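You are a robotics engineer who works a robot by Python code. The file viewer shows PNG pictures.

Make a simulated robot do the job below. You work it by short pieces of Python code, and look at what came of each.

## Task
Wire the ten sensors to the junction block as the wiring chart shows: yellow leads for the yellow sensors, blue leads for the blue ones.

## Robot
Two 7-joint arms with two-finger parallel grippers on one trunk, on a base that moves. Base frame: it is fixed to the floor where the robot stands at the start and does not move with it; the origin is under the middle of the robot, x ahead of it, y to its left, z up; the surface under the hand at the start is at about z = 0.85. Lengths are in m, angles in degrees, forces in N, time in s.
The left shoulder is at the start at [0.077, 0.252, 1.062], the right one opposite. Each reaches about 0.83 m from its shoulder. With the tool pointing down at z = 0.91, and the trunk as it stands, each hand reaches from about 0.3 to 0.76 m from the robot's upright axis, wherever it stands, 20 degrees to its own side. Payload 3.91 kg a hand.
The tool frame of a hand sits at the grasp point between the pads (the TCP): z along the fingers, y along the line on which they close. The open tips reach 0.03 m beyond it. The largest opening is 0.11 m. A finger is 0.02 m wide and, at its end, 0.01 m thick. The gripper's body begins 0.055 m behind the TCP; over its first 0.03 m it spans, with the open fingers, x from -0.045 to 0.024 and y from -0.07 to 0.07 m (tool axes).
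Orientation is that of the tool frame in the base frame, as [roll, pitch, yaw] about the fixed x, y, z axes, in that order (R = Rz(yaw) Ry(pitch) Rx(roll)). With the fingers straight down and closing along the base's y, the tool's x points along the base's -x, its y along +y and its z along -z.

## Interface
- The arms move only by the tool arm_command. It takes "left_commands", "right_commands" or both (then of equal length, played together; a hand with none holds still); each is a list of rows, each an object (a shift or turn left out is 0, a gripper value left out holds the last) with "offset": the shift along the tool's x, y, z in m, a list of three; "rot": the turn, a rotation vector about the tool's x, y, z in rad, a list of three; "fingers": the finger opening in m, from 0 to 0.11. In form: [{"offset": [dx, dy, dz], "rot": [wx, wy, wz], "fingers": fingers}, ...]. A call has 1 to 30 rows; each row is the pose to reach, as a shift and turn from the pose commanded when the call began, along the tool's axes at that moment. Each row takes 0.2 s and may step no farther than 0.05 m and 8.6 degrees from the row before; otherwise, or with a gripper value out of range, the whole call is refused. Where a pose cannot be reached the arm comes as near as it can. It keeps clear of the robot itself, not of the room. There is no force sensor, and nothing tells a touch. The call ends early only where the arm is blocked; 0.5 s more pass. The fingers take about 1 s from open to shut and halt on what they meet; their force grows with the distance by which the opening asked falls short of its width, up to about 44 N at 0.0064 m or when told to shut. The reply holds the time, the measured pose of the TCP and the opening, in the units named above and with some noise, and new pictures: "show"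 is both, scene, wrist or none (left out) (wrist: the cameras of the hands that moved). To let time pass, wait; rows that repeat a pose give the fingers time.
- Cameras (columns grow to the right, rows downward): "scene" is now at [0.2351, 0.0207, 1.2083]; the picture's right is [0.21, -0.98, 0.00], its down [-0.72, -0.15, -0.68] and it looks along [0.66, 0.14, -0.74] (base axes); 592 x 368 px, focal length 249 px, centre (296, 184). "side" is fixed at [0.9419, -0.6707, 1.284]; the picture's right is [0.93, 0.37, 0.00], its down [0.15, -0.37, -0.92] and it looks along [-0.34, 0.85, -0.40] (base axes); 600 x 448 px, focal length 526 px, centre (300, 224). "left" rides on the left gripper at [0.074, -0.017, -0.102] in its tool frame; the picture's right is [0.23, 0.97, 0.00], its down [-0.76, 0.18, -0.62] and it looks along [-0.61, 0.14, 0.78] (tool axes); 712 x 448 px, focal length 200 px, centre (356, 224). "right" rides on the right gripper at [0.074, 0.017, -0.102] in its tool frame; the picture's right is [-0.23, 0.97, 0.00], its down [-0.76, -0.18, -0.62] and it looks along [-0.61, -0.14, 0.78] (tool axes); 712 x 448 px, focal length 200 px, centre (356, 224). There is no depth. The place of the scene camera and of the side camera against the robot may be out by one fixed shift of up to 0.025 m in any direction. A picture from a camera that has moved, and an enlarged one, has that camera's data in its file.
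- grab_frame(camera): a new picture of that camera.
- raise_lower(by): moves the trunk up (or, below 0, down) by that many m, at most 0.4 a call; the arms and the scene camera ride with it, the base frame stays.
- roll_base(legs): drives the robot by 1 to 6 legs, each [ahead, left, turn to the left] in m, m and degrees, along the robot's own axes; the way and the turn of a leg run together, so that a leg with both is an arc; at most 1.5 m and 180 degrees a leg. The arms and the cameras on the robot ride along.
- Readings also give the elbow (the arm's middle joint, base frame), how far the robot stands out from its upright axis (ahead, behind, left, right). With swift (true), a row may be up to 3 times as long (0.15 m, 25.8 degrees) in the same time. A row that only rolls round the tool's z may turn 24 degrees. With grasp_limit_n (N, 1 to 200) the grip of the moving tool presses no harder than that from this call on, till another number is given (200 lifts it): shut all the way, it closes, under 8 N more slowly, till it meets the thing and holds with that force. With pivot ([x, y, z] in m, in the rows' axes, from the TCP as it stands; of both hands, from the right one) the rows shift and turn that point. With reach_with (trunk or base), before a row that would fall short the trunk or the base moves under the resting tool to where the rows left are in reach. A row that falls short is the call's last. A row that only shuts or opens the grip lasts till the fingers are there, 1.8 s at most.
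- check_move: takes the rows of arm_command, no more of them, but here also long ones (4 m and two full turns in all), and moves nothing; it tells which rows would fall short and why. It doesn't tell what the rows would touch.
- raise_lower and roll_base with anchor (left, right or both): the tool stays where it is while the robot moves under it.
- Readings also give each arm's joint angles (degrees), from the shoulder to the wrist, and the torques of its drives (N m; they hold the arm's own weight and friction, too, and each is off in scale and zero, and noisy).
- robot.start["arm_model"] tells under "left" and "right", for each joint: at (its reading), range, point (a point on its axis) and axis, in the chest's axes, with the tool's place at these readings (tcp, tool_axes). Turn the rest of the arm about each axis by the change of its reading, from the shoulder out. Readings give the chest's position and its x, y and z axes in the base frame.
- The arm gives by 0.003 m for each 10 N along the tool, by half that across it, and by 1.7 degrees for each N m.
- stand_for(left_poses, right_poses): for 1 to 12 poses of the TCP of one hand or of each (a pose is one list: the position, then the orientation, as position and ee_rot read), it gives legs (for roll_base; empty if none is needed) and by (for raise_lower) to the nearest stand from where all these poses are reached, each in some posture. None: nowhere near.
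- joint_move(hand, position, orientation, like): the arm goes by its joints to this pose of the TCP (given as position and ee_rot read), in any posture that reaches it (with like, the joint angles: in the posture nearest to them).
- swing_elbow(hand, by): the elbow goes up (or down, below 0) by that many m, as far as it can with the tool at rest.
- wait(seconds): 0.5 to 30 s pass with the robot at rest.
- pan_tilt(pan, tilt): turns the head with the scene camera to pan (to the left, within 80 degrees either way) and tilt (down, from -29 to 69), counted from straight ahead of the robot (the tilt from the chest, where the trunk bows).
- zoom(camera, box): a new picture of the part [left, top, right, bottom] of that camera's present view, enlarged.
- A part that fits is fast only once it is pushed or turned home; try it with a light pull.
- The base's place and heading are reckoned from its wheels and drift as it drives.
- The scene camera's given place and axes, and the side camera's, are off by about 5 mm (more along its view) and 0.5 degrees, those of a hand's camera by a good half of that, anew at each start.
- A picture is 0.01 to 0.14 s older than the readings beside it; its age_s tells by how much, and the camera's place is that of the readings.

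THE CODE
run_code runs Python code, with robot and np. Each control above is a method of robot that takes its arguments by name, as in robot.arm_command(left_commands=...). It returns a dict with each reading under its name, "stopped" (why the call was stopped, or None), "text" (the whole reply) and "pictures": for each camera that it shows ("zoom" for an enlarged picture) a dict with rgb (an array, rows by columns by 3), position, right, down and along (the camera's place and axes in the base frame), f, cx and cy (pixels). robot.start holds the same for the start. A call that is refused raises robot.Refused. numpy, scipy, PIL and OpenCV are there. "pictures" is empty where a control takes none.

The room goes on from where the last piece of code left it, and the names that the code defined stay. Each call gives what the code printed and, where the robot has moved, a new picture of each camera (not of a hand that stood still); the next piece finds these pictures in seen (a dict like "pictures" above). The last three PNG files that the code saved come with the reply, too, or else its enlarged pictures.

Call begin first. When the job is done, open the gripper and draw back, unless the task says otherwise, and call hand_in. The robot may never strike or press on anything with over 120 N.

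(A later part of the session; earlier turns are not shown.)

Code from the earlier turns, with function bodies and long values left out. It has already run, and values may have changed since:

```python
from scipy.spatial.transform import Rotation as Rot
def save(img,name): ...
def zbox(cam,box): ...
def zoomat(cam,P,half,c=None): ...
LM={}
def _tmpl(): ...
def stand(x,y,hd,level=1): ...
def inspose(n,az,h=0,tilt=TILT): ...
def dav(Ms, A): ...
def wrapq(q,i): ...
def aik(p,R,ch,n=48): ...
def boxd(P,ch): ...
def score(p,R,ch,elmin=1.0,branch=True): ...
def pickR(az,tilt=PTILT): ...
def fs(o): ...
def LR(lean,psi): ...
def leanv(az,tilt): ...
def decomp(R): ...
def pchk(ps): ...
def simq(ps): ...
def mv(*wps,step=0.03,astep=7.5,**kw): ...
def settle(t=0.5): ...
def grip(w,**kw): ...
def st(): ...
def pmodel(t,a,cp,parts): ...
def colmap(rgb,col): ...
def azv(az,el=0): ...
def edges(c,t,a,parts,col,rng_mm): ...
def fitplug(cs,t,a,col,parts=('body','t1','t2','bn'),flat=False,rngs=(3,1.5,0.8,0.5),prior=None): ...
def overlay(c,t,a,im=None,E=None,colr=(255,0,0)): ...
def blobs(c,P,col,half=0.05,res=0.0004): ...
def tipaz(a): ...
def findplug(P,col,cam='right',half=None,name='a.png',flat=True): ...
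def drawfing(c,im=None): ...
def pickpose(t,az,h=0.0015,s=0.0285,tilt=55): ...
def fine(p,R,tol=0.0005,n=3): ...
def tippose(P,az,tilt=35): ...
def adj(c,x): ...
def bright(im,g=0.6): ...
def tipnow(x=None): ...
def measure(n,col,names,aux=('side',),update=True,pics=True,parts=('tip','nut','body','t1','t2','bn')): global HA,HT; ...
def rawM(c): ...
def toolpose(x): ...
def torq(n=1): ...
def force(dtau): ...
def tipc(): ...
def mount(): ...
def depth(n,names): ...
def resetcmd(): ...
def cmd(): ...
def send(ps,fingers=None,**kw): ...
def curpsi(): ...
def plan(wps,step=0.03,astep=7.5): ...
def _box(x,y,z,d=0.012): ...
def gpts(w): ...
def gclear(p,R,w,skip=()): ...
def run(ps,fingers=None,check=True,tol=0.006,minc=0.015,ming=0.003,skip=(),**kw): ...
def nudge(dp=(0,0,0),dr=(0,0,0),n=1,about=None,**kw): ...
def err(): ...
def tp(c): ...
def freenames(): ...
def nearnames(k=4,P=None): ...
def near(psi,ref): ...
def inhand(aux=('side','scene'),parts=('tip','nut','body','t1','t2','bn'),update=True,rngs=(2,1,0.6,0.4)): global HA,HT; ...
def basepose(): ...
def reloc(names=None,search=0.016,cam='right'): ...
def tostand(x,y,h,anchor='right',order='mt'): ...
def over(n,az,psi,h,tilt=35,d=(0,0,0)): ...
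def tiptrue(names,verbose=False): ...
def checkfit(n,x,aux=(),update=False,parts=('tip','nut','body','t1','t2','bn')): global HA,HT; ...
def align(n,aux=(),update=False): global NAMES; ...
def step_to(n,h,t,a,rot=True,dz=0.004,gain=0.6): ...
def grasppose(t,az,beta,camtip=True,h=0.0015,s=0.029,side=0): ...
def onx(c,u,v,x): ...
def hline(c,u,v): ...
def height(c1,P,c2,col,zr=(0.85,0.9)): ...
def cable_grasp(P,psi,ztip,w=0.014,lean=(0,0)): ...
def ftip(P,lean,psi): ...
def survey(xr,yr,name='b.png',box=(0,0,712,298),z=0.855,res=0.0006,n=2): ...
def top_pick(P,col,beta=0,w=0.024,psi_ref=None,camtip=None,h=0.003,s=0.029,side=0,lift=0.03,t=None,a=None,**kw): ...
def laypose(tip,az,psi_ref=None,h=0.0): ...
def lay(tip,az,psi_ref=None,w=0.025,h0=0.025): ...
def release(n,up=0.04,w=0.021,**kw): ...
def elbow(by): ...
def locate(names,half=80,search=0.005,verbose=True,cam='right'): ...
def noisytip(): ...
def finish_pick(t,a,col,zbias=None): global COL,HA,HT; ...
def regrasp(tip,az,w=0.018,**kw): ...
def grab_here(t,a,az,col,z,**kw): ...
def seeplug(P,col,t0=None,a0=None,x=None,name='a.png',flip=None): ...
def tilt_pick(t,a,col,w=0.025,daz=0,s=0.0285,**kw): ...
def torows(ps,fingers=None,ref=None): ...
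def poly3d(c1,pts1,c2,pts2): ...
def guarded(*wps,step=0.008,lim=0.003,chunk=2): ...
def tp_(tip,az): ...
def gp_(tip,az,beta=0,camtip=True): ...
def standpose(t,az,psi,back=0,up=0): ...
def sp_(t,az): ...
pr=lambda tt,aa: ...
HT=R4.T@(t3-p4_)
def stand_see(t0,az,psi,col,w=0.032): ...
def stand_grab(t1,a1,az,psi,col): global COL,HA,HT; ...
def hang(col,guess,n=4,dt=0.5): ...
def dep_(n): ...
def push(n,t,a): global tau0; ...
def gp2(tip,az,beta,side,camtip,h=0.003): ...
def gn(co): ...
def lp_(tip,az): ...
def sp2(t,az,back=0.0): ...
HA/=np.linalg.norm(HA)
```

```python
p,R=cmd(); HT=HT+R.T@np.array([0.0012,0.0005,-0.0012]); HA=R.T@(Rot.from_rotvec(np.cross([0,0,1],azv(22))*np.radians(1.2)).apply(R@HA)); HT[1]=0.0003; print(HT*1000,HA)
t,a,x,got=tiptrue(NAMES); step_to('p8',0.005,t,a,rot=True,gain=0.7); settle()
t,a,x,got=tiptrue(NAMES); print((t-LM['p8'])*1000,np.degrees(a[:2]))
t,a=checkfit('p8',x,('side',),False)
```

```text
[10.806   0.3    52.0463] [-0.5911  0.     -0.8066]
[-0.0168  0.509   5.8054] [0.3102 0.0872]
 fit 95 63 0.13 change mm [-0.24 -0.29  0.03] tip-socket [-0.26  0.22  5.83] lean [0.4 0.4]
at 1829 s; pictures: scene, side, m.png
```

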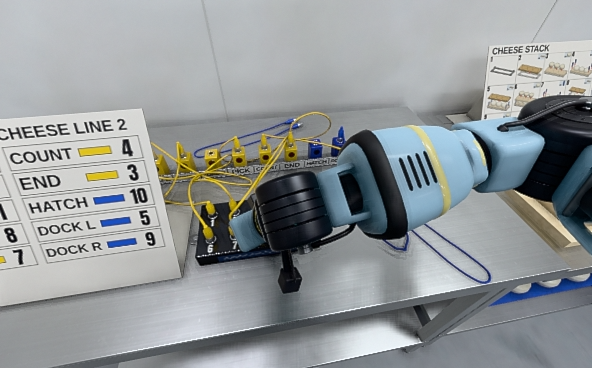

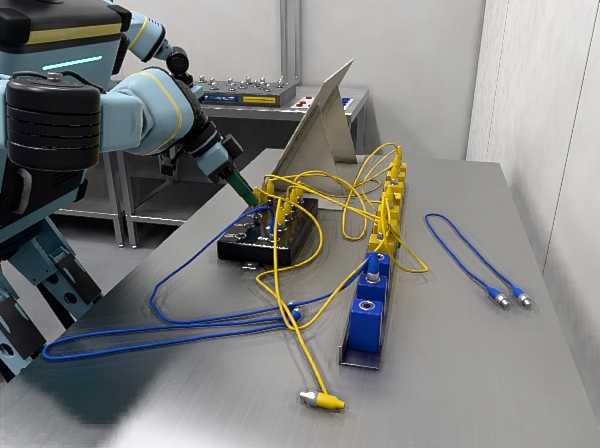

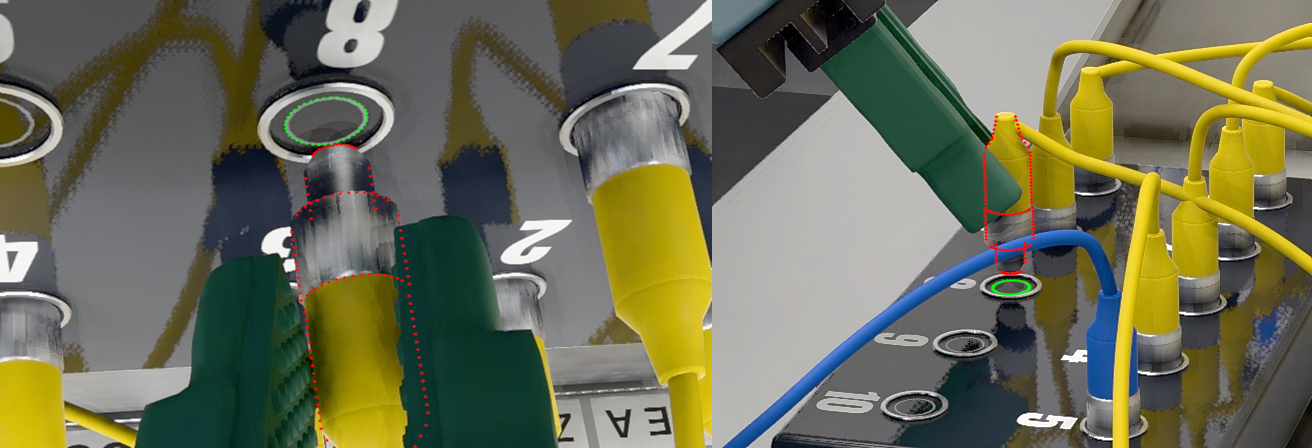

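```python
push('p8',t,a); release('p8',up=0.08); st()
save(bright(zbox('side',[230,230,400,430])['rgb']),'b.png')
```

```text
enter [ 0.45  0.06 -4.23] F [0.7 2.2 6.3] 2
 cmd -11.2 [ 0.57  0.06 -5.47] F [ 1.4  1.3 10.1] 2
 cmd -15.4 [ 0.74  0.06 -9.89] F [1.6 1.2 9.4] 2
 cmd -19.6 [ 0.84  0.12 -9.9 ] F [ 0.3 -1.3 15.9] 2
 pull [ 0.68  0.07 -9.84] F [-0.7  1.7 -4.1]
 end [ 0.79  0.09 -9.83]
p [0.491  0.051  1.0406] az 21.9 tilt 36.1 psi 22.0 w 0.0213 q [120.1, 25.3, -89.6, 125.3, -119.8, 82.2, -99.6] elb [ 0.411 -0.297  1.194] clr [0.172 0.273 0.549]
at 1843 s; pictures: scene, right, side, m.png, b.png
```

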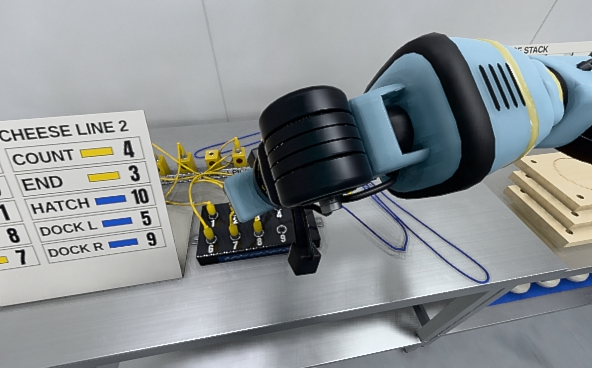

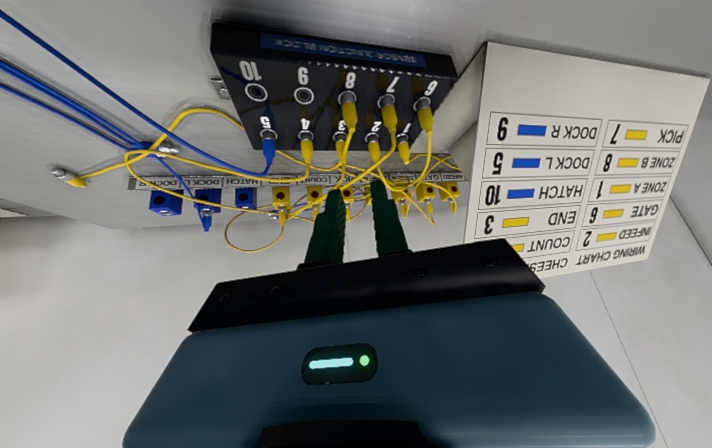

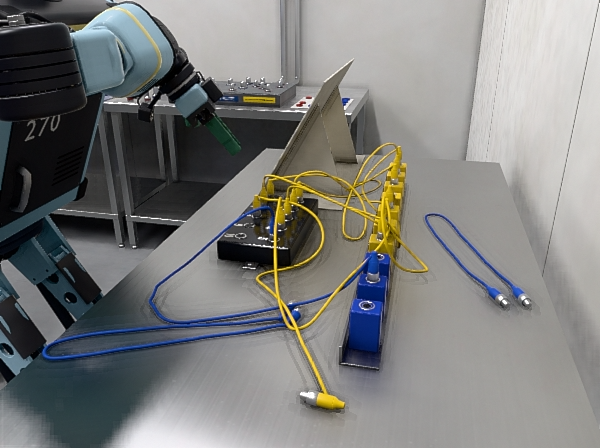

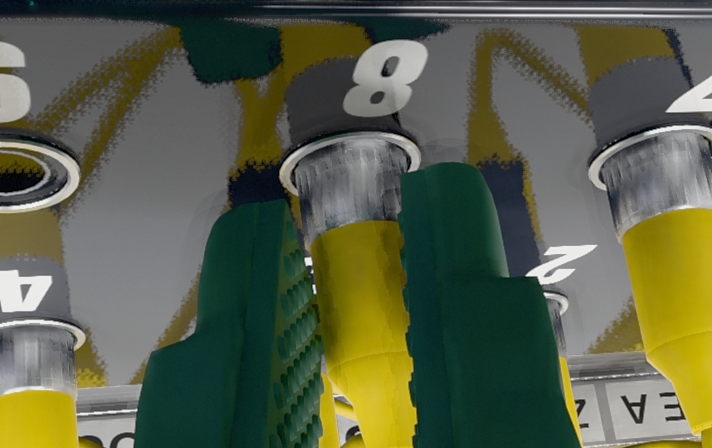

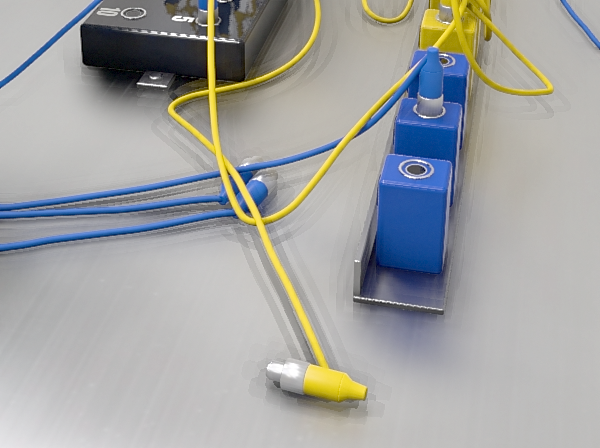

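```python
mv(([0.50,-0.02,1.12],leanv(20,28),0),([0.60,-0.22,1.12],leanv(10,15),-20))
tostand(0.14,-0.03,0)
mv(([0.70,-0.28,1.08],leanv(0,10),-140),fingers=0.024); settle()
try: reloc(['DOCKR','p9','p10','HATCH'])
except RuntimeError as e: print(e)
mv(([0.72,-0.37,0.97],(0,0),-180)); settle()
t,a,z=seeplug([0.735,-0.355],'y',np.array([0.708,-0.352,0.8573]),-azv(172)); st()
```

```text
base [ 0.141 -0.031 -0.112] None
reloc ['DOCKR', 'p9', 'p10'] [ 1.3  0.3 -0.5] [-0.03 -0.01 -0.06] res 0.03 base [ 0.142 -0.03  -0.173]
 plug body [ 0.7486 -0.3508] az 173.1 60 57 0.07
p [ 0.7197 -0.3703  0.97  ] az 0.0 tilt 0.0 psi -180.0 w 0.0245 q [109.2, 47.9, -83.1, 79.7, -93.8, 92.5, 31.5] elb [ 0.442 -0.506  1.147] clr [0.522 0.226 0.241]
at 1857 s; pictures: scene, right, left, side, a.png
```

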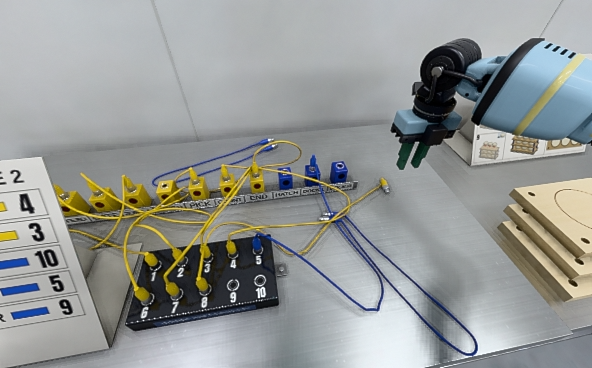

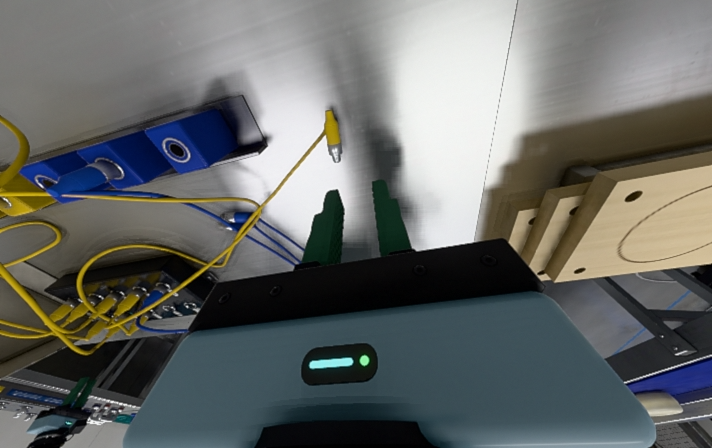

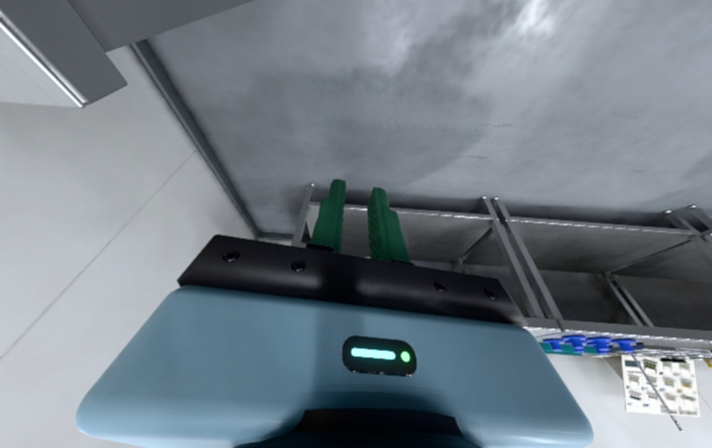

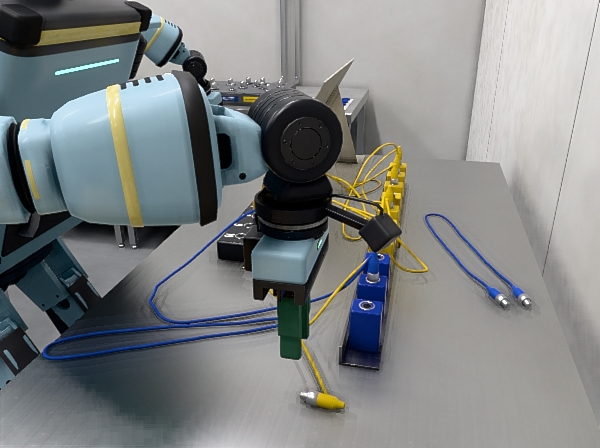

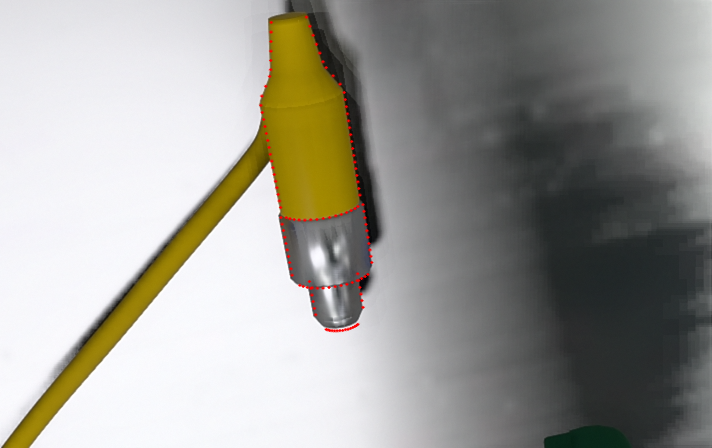

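```python
top_pick(None,'y',t=t,a=a,camtip=False,beta=0,w=0.021,s=0.013,h=0.0035,lift=0.04)
mv(laypose([0.77,-0.41],-100,-100,0.04),laypose([0.82,-0.395],-22,-22,0.03),step=0.01); st()
t,a=lay([0.82,-0.395],-22,-22)
t,a,z=seeplug(t+a*0.025,'y',t,a); st()
```

```text
plug body [ 0.7504 -0.352 ] az 173.9 60 52 0.12
 plug body [ 0.75   -0.3508] az 173.7 59 47 0.132
 width 0.0134 psi -186.31111414167665
p [ 0.8073 -0.3887  0.9134] az 0.0 tilt 0.0 psi -22.0 w 0.0134 q [107.6, 29.1, -86.2, 39.4, -94.0, 85.8, -147.6] elb [ 0.498 -0.411  1.127] clr [0.542 0.191 0.193]
 plug body [ 0.7902 -0.3804] az -22.8 65 57 0.07
p [ 0.8083 -0.3873  0.9347] az 0.0 tilt 0.0 psi -22.0 w 0.0254 q [109.5, 29.6, -85.9, 40.5, -93.9, 87.9, -147.4] elb [ 0.501 -0.418  1.138] clr [0.54  0.209 0.193]
at 1873 s; pictures: scene, right, side, a.png
```

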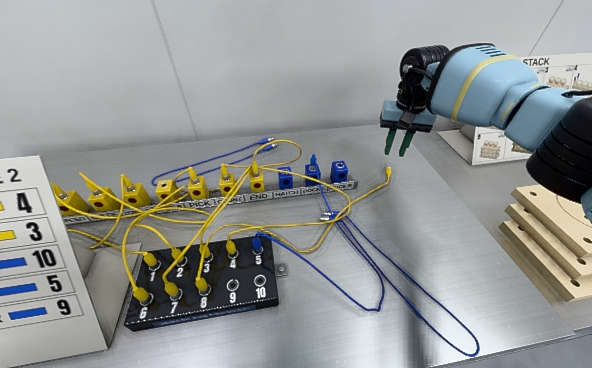

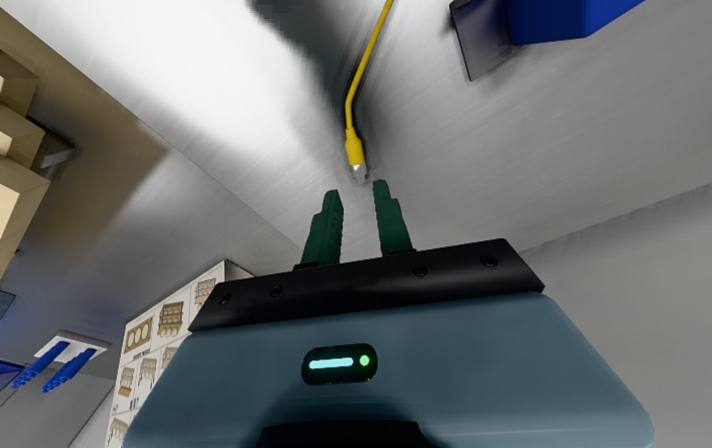

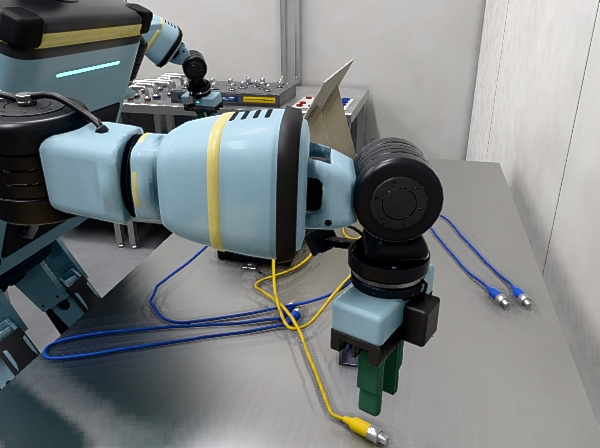

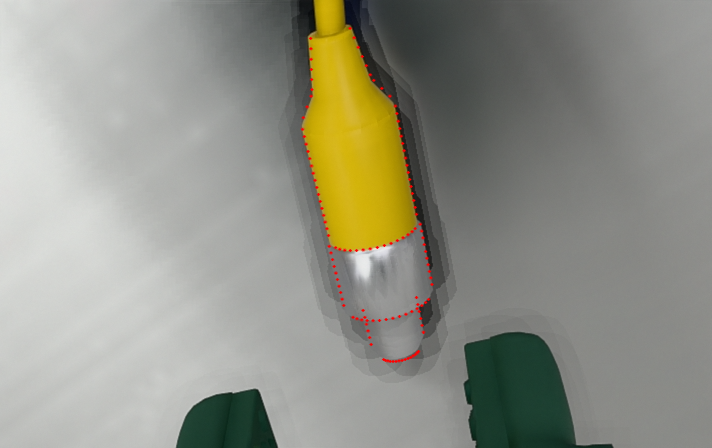

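```python
tasks={'tilt':tp_(t[:2],tipaz(a)),'ZB20':inspose('ZONEB',20),'ZB30':inspose('ZONEB',30),'ZB40':inspose('ZONEB',40)}
print(gclear(*tasks['tilt'],0.025))
print(' '*20,list(tasks))
for s in [(0.14,-0.03,0),(0.08,0.0,0),(0.05,0.11,0),(0.1,0.1,-10),(0.1,0.15,0),(0.15,0.1,0),(0.18,0.1,0),(0.18,0.05,0),(0.15,0.15,-10)]:
    ch=stand(*s); print('%-20s'%str(s),[fs(score(*v,ch)) for v in tasks.values()],[None if score(*v,ch) is None else score(*v,ch)[1][4:].round(0).tolist() for v in tasks.values()])
```

```text
(0.0164, 'rail')
                     ['tilt', 'ZB20', 'ZB30', 'ZB40']
(0.14, -0.03, 0)     [' 0.5', ' 0.2', ' 0.4', ' 0.5'] [[-154.0, 62.0, 114.0], [-117.0, 65.0, -126.0], [-113.0, 61.0, -136.0], [-107.0, 57.0, -149.0]]
(0.08, 0.0, 0)       [' 0.7', ' -- ', ' 0.2', ' 0.2'] [[-150.0, 51.0, 107.0], None, [-103.0, 56.0, -153.0], [-88.0, 51.0, -168.0]]
(0.05, 0.11, 0)      [' 1.0', ' 0.8', ' 1.0', ' 0.1'] [[-144.0, 34.0, 92.0], [-115.0, 62.0, -141.0], [-90.0, 49.0, -153.0], [-89.0, 50.0, -170.0]]
(0.1, 0.1, -10)      [' 0.9', ' 0.4', ' 0.5', ' 0.2'] [[-147.0, 38.0, 93.0], [-112.0, 60.0, -140.0], [-106.0, 57.0, -153.0], [-92.0, 52.0, -168.0]]
(0.1, 0.15, 0)       [' 0.7', ' 0.8', ' 1.2', ' 0.9'] [[150.0, 37.0, -97.0], [-117.0, 65.0, -128.0], [-112.0, 60.0, -141.0], [-90.0, 43.0, -154.0]]
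(0.15, 0.1, 0)       [' 0.3', ' 0.8', ' 1.2', ' 1.6'] [[-158.0, 50.0, 91.0], [-119.0, 67.0, -117.0], [-115.0, 62.0, -129.0], [-101.0, 48.0, -139.0]]
(0.18, 0.1, 0)       [' 0.2', ' 0.8', ' 1.2', ' 1.6'] [[-161.0, 54.0, 88.0], [-119.0, 69.0, -111.0], [-117.0, 63.0, -122.0], [-112.0, 58.0, -136.0]]
(0.18, 0.05, 0)      [' 0.2', ' 0.8', ' 1.2', ' 1.4'] [[-161.0, 56.0, 110.0], [-119.0, 69.0, -111.0], [-116.0, 63.0, -122.0], [-116.0, 63.0, -137.0]]
(0.15, 0.15, -10)    [' 0.6', ' 0.8', ' 1.2', ' 1.0'] [[-152.0, 39.0, 88.0], [-115.0, 63.0, -126.0], [-110.0, 58.0, -139.0], [-87.0, 41.0, -152.0]]
at 1873 s; pictures: none, as the robot has not moved
```

```python
mv(([0.76,-0.36,1.03],leanv(-20,25),-110),([0.76,-0.36,1.02],leanv(-22,50),-203))
tostand(0.07,0.08,0)
pp,l,psi=pickpose(t,tipaz(a),0.07); mv((pp,l,near(psi,-200))); settle()
t,a,z=seeplug(t+a*0.025,'y',t,a)
tilt_pick(t,a,'y',w=0.025); st()
```

```text
base [0.065 0.08  0.127] None
 plug body [ 0.7913 -0.3825] az -24.3 65 55 0.096
 plug body [ 0.793 -0.382] az -23.8 65 54 0.079
 plug body [ 0.7912 -0.3829] az -22.7 65 60 0.083
 plug body [ 0.7941 -0.3808] az -22.1 45 40 0.077
 width 0.0131 HT [11.7251  0.0181 51.5597] HA [-0.5729  0.0037 -0.8196] corner h 1.0
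p [ 0.7785 -0.3772  0.9054] az -22.7 tilt 55.0 psi -202.7 w 0.0131 q [90.1, 49.7, -76.5, 73.6, -154.5, 49.0, 69.7] elb [ 0.344 -0.407  1.071] clr [0.483 0.11  0.293]
at 1892 s; pictures: scene, right, left, side, a.png
```

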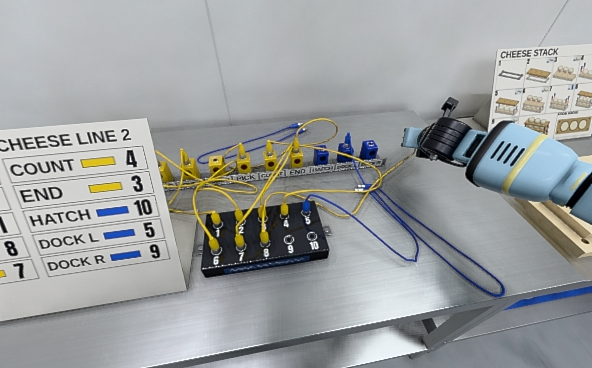

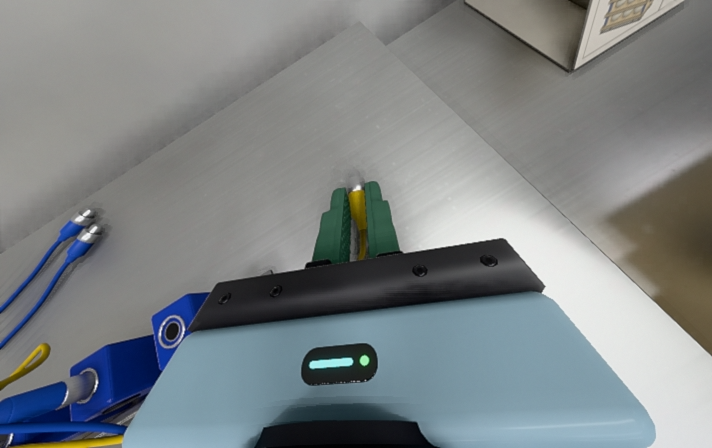

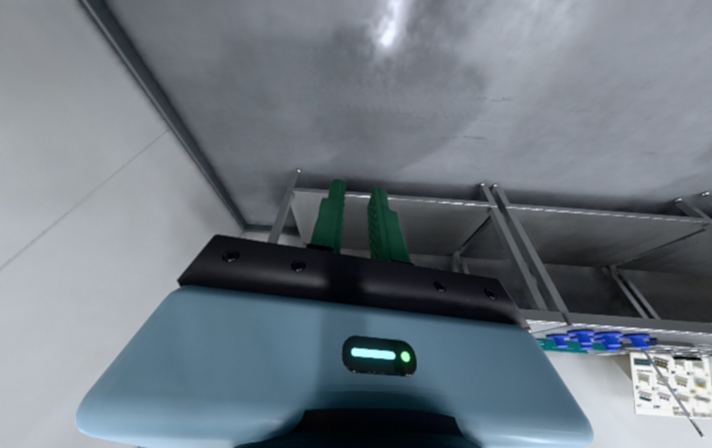

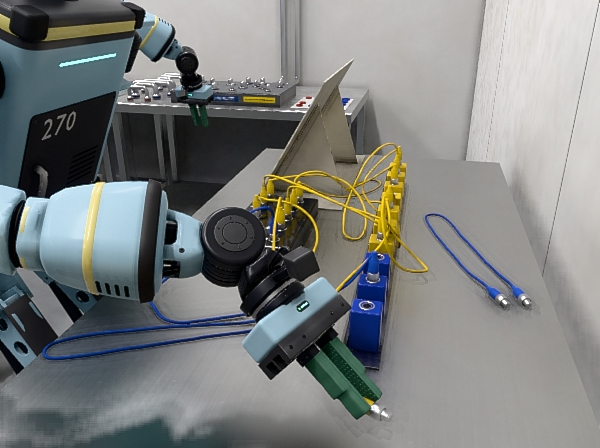

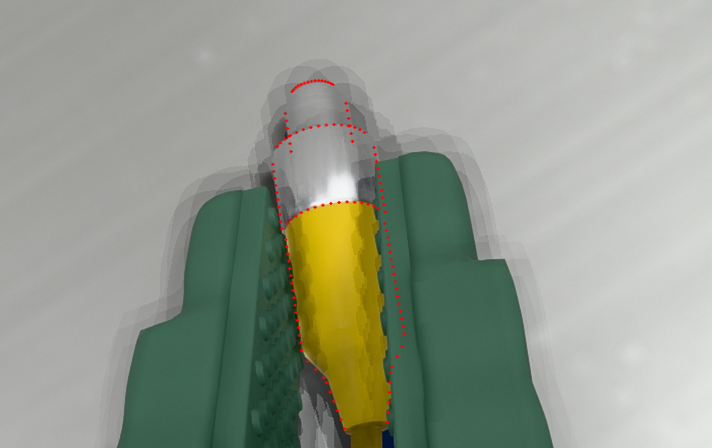

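```python
resetcmd()
guarded(([0.75,-0.30,1.05],leanv(-15,50),-200),([0.72,-0.18,1.22],leanv(0,45),-190),step=0.015,lim=0.006,chunk=4); settle(); st()
save(bright(zbox('side',[200,100,440,340])['rgb']),'b.png')
```

```text
lag mm [np.float64(0.9), np.float64(1.8), np.float64(2.6), np.float64(1.4), np.float64(2.2), np.float64(2.2), np.float64(1.8)]
p [ 0.7202 -0.1785  1.2209] az 0.0 tilt 45.0 psi -190.0 w 0.0131 q [121.9, 40.9, -66.5, 89.4, -117.5, 86.6, 53.4] elb [ 0.392 -0.371  1.208] clr [0.339 0.287 0.36 ]
at 1901 s; pictures: scene, right, side, b.png
```

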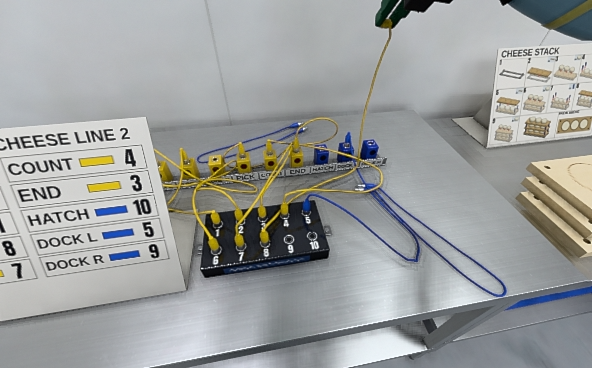

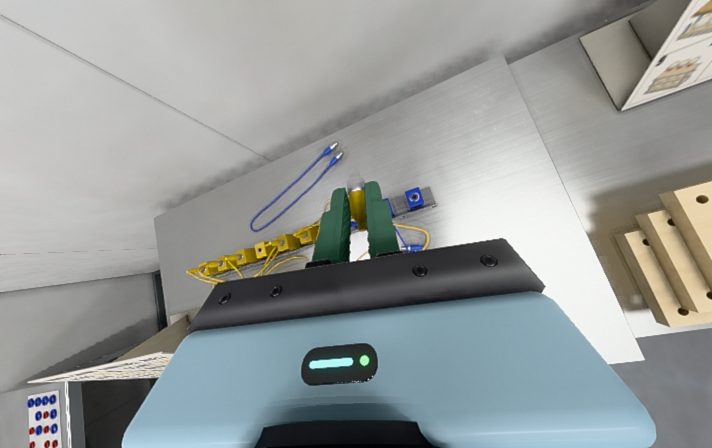

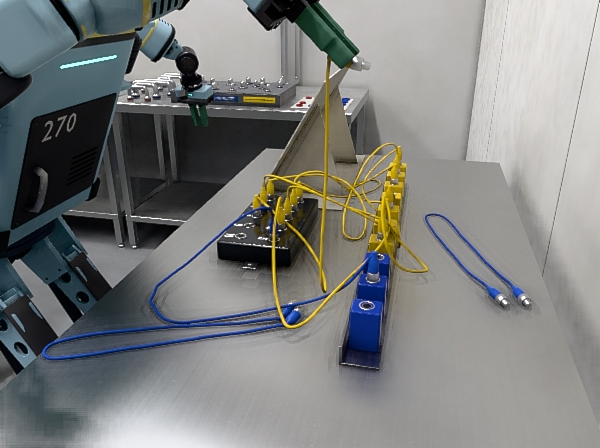

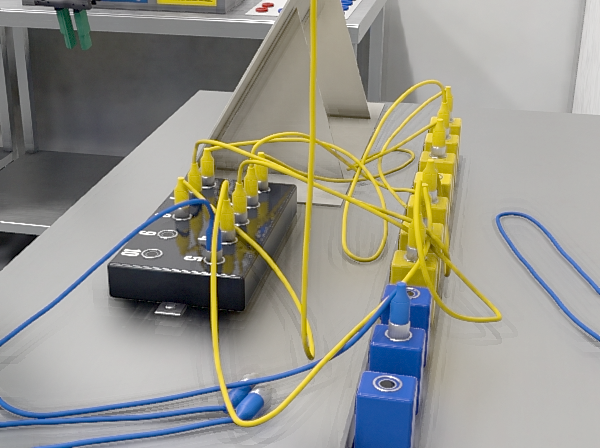

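```python
mv(([0.68,-0.14,1.20],leanv(10,12),-185),([0.68,-0.11,1.20],leanv(15,15),10)); settle()
mv(([0.71,-0.03,1.37],leanv(15,55),10),step=0.015)
tostand(0.18,0.09,0)
mv(([0.80,0.10,1.37],leanv(25,58),15),([0.90,0.12,1.24],leanv(28,52),20),([0.92,0.13,1.10],leanv(28,45),22),step=0.012); settle(); st()
save(bright(zbox('side',[250,100,520,300])['rgb']),'b.png')
```

```text
base [ 0.184  0.087 -0.173] None
p [0.9188 0.1295 1.1004] az 28.0 tilt 45.0 psi 22.0 w 0.0131 q [117.5, 0.6, -79.8, 48.1, -110.5, 57.4, -151.4] elb [ 0.572 -0.135  1.185] clr [0.17  0.266 0.127]
at 1926 s; pictures: scene, right, left, side, b.png
```

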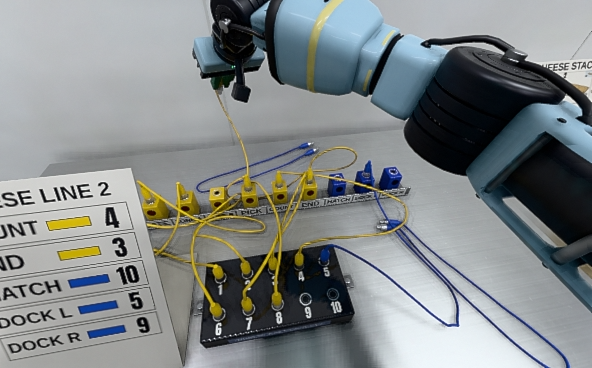

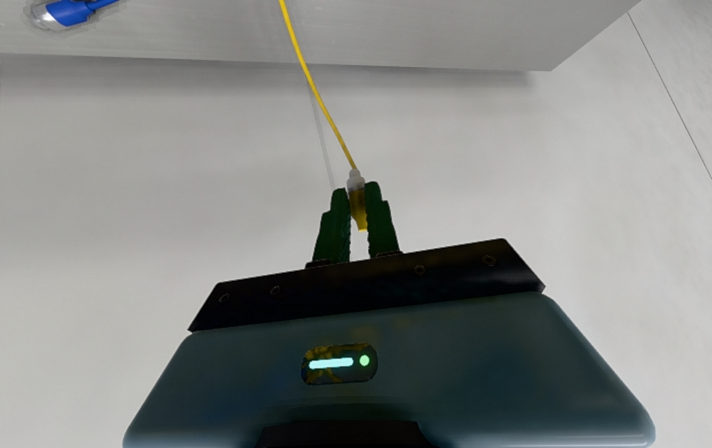

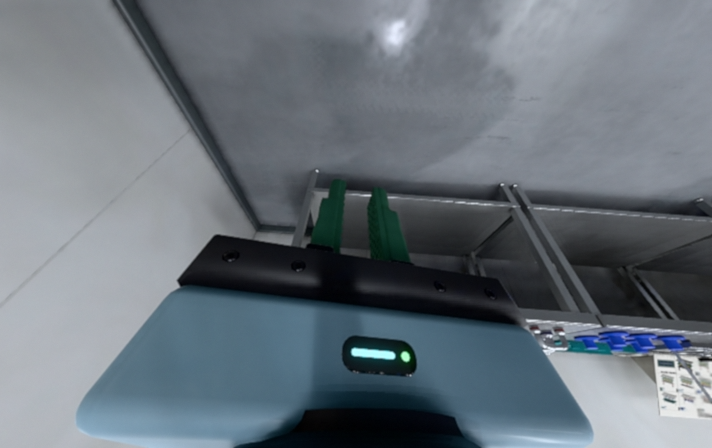

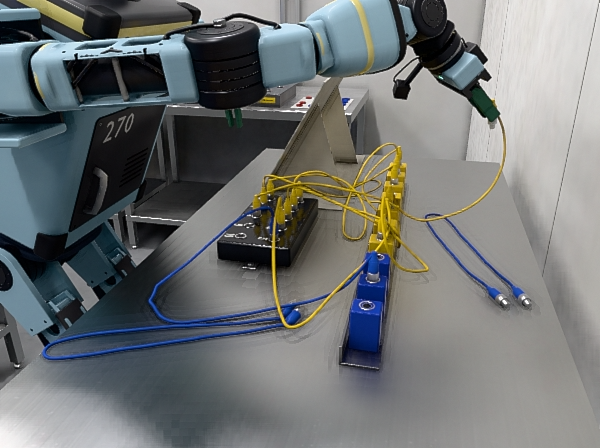

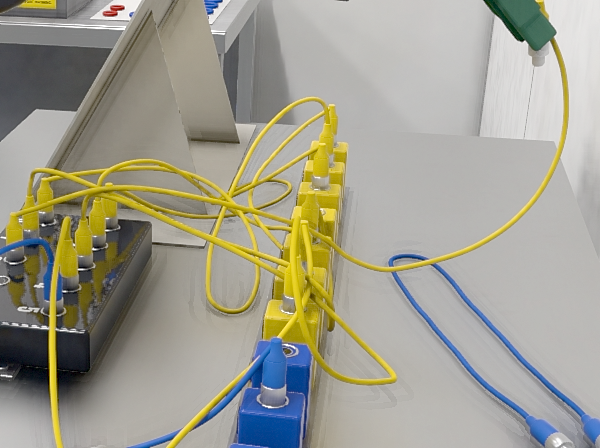

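```python
mv(over('ZONEB',30,28,0.09,d=(0.08,-0.02,0)),over('ZONEB',30,28,0.05),step=0.01); settle(); st()
x,got=locate(['ZONEB','HATCH','DOCKR'],search=0.012); print(got)
save(bright(zoomat('right',LM['ZONEB']+[0,0,0.02],130)['rgb'],0.7),'a.png')
save(bright(zbox('side',[300,130,520,300])['rgb']),'b.png')
```

```text
p [0.7579 0.1616 1.009 ] az 30.0 tilt 35.0 psi 28.0 w 0.0131 q [112.0, 9.3, -86.6, 88.0, -119.4, 70.3, -125.3] elb [ 0.575 -0.185  1.149] clr [0.051 0.23  0.274]
locate ['ZONEB'] shift mm [-0.71  0.45 -0.1 ] deg [0.   0.01 0.  ] res 0.0
['ZONEB']
at 1931 s; pictures: scene, right, side, a.png, b.png
```

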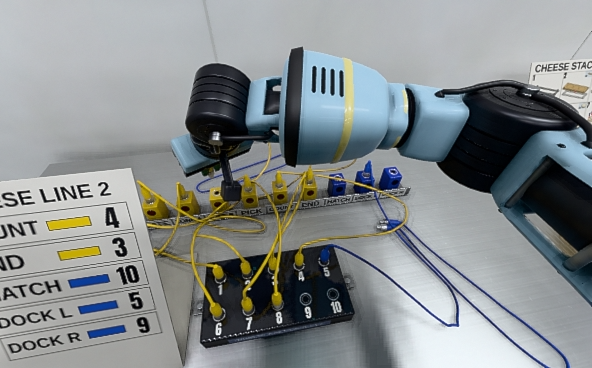

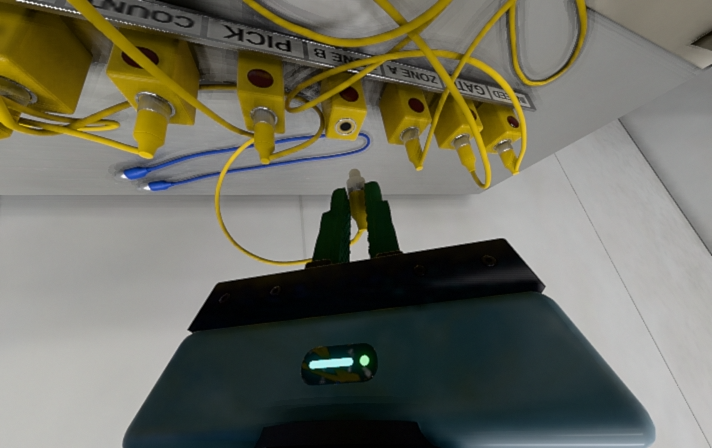

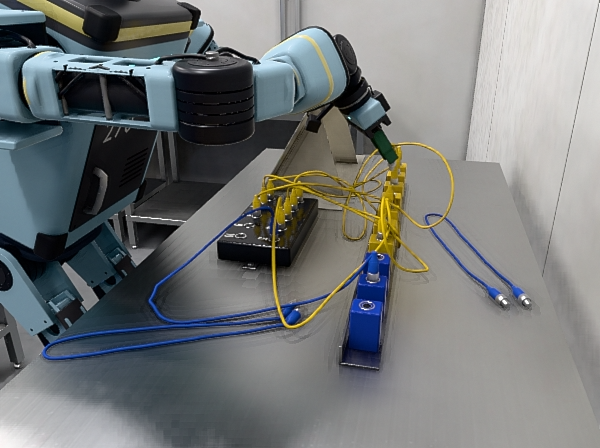

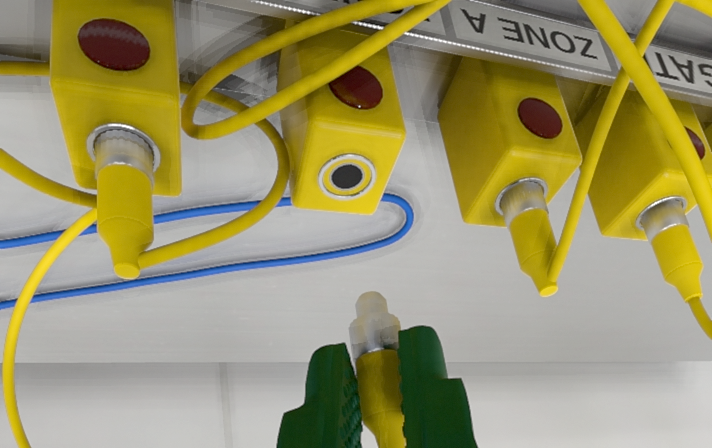

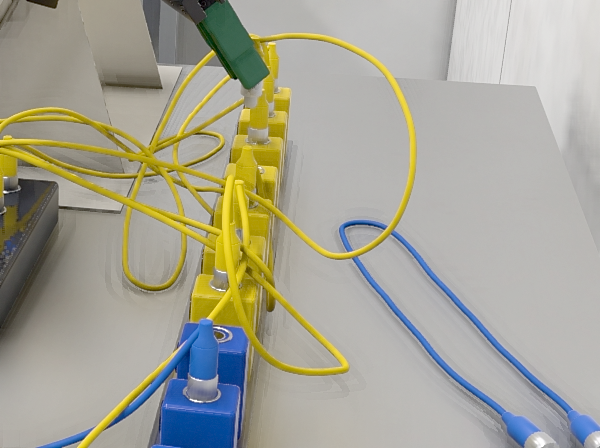

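```python
HT[1]=0.0003; HA[1]=0.0
mv(over('ZONEB',30,28,0.018),step=0.01); t,a=align('ZONEB',aux=('side',),update=False)
```

```text
locate ['ZONEB'] shift mm [-0.29 -0.76  0.38] deg [-0.  0. -0.] res 0.4
 fit 86 48 0.217 change mm [-0.61 -0.62  0.41] tip-socket [-3.87 -1.15 16.69] lean [ 0.4 -1. ]
 at [-1.68 -0.48  9.58] [-0.1  0.1] ['ZONEB']
 at [ 0.2  -0.36  4.34] [-0.   0.1] ['ZONEB']
 fit 77 52 0.11 change mm [-0.09 -0.44  0.05] tip-socket [ 0.11 -0.8   4.38] lean [0.1 0.3]
at 1938 s; pictures: scene, right, side, m.png
```

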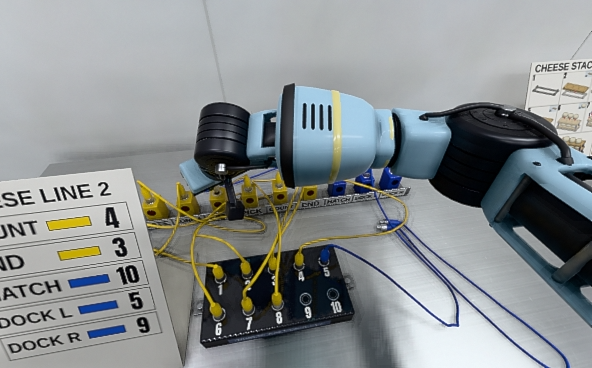

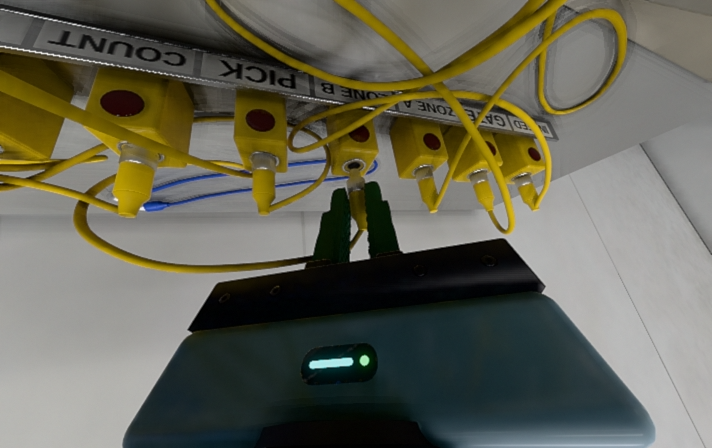

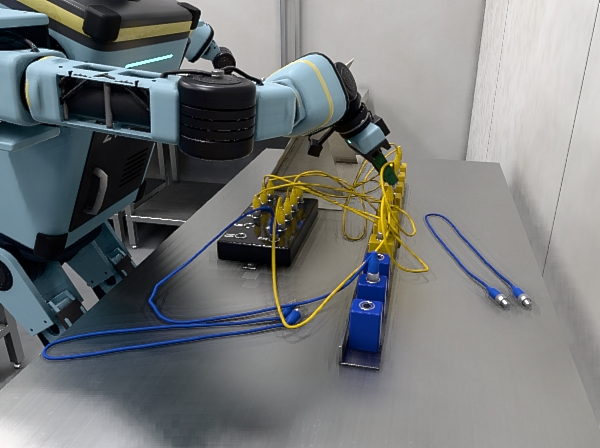

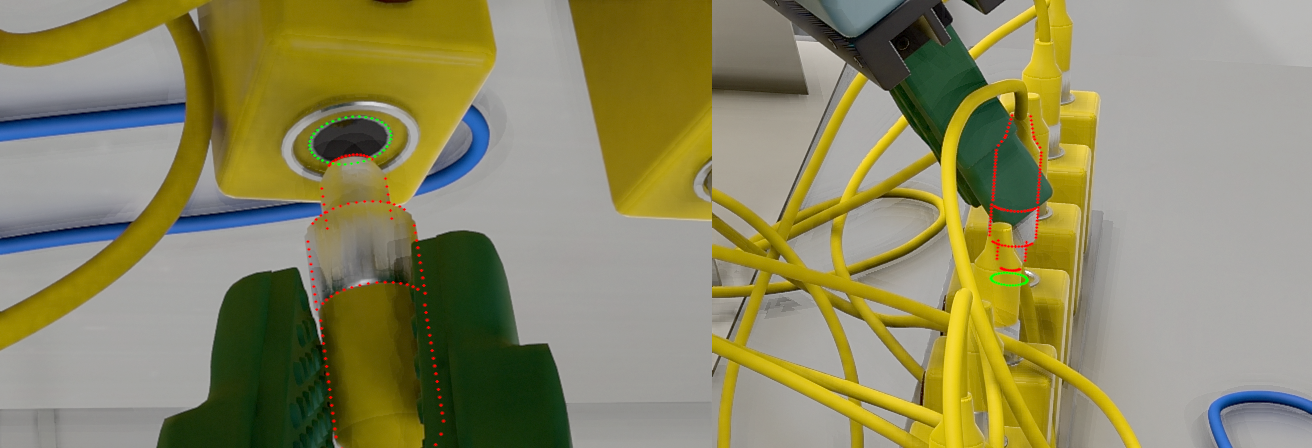

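```python
t=t+np.array([0,-0.0003,0])
push('ZONEB',t,a)
```

```text
enter [ 0.66  0.05 -4.03] F [ 1.3 -0.9  6. ] 0
 cmd -11.2 [ 0.56 -0.61 -5.39] F [ 3.  -0.8  9.4] 0
 cmd -15.4 [  0.71  -0.26 -10.76] F [ 1.4 -0.5 10.3] 0
 cmd -19.6 [  0.66  -0.39 -10.81] F [ 2.9  0.9 15.8] 0
 pull [  0.72   0.51 -10.06] F [-0.2 -0.8 -4.8]
 end [  0.82  -0.37 -10.75]
at 1949 s; pictures: scene, right, side, m.png
```

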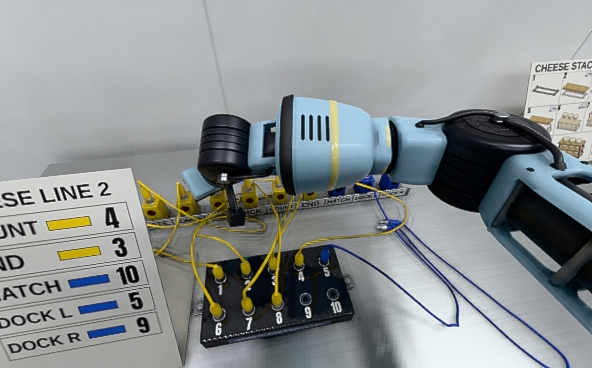

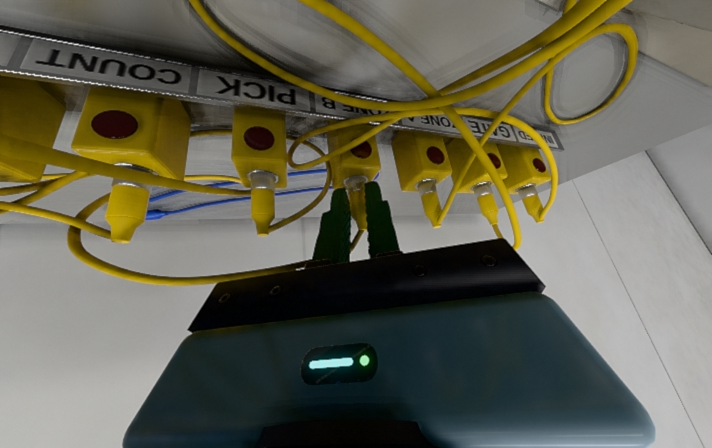

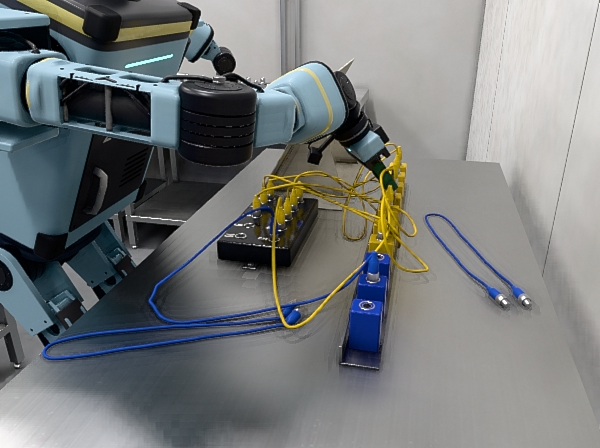

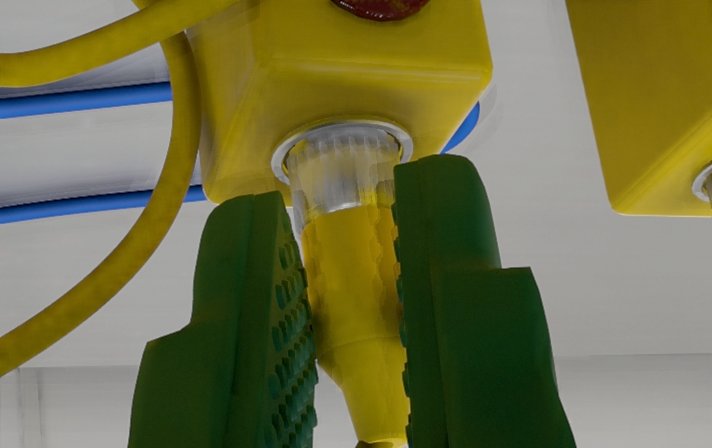

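```python
release('ZONEB',up=0.09); st()
mv(([0.80,0.02,1.15],leanv(20,28),-10),([0.88,-0.08,1.10],leanv(10,22),-70)); settle()
survey((0.70,1.08),(-0.28,0.30),'b.png',res=0.0006); st()
```

```text
p [0.7382 0.1521 1.076 ] az 28.1 tilt 35.1 psi 28.4 w 0.0211 q [118.4, 11.1, -83.3, 93.0, -114.3, 76.7, -124.3] elb [ 0.572 -0.198  1.192] clr [0.041 0.269 0.295]
p [ 0.8789 -0.0824  1.0991] az 10.0 tilt 22.0 psi -70.0 w 0.0211 q [118.0, 21.0, -74.5, 60.1, -105.8, 87.1, -72.4] elb [ 0.563 -0.258  1.192] clr [0.274 0.271 0.136]
at 1956 s; pictures: scene, right, side, b.png
```

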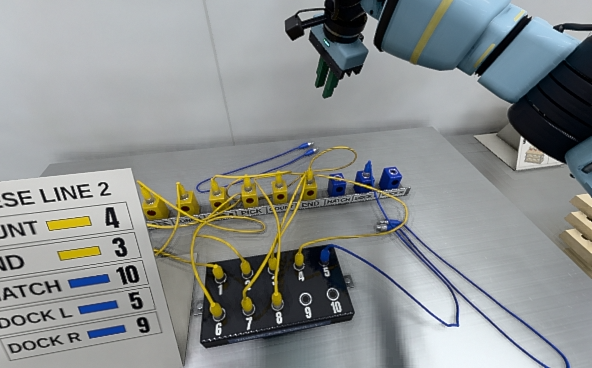

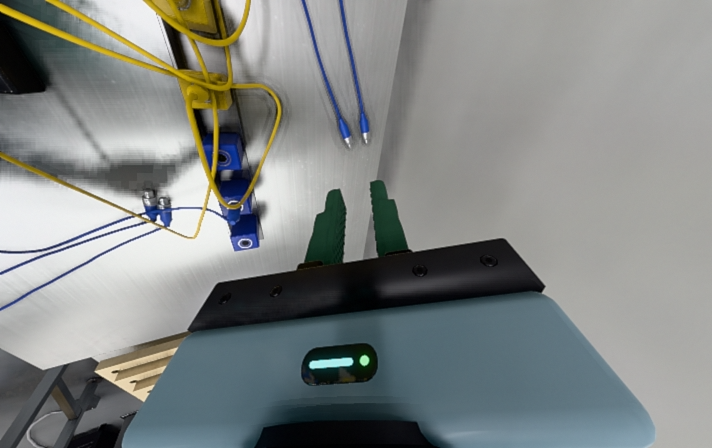

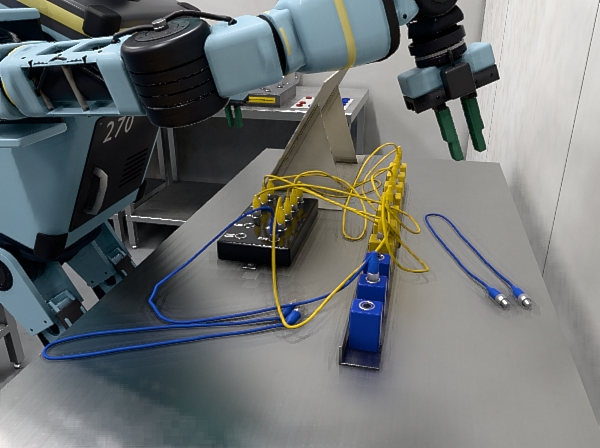

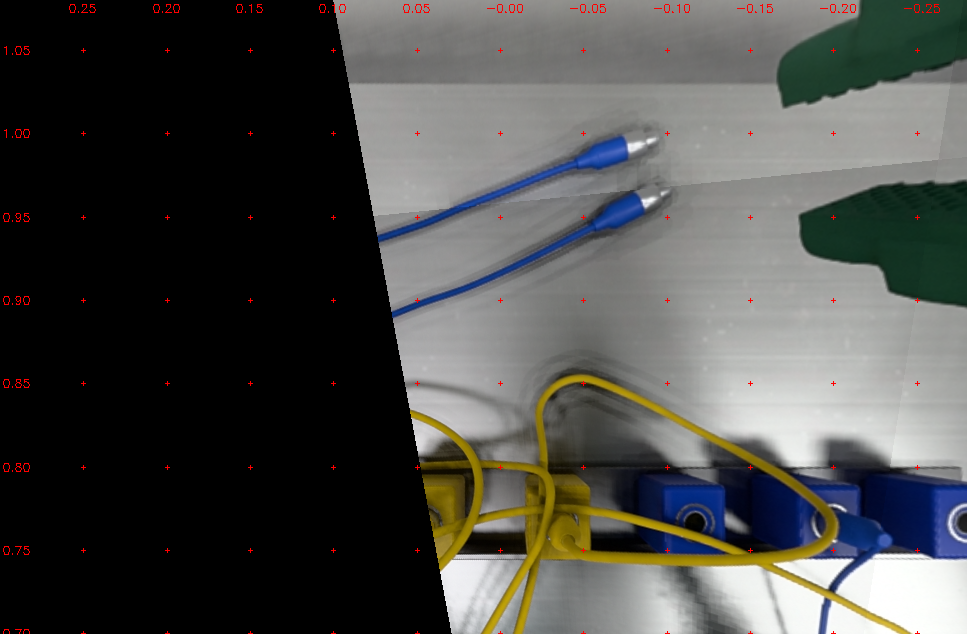

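```python
tostand(0.22,-0.06,25)
mv(([0.96,-0.09,0.99],leanv(10,8),-78),fingers=0.022); settle(); st()
t,a,z=seeplug([0.99,-0.068],'b',np.array([0.997,-0.094,0.8573]),-azv(-75))
```

```text
base [ 0.217 -0.062 25.327] None
p [ 0.959  -0.0878  0.9884] az 10.0 tilt 8.0 psi -78.0 w 0.0211 q [108.8, 37.6, -75.7, 62.1, -104.0, 91.4, -53.7] elb [ 0.712 -0.304  1.144] clr [0.346 0.223 0.042]
 plug body [ 0.988  -0.0594] az -72.8 63 44 0.106
at 1965 s; pictures: scene, right, left, side, a.png
```

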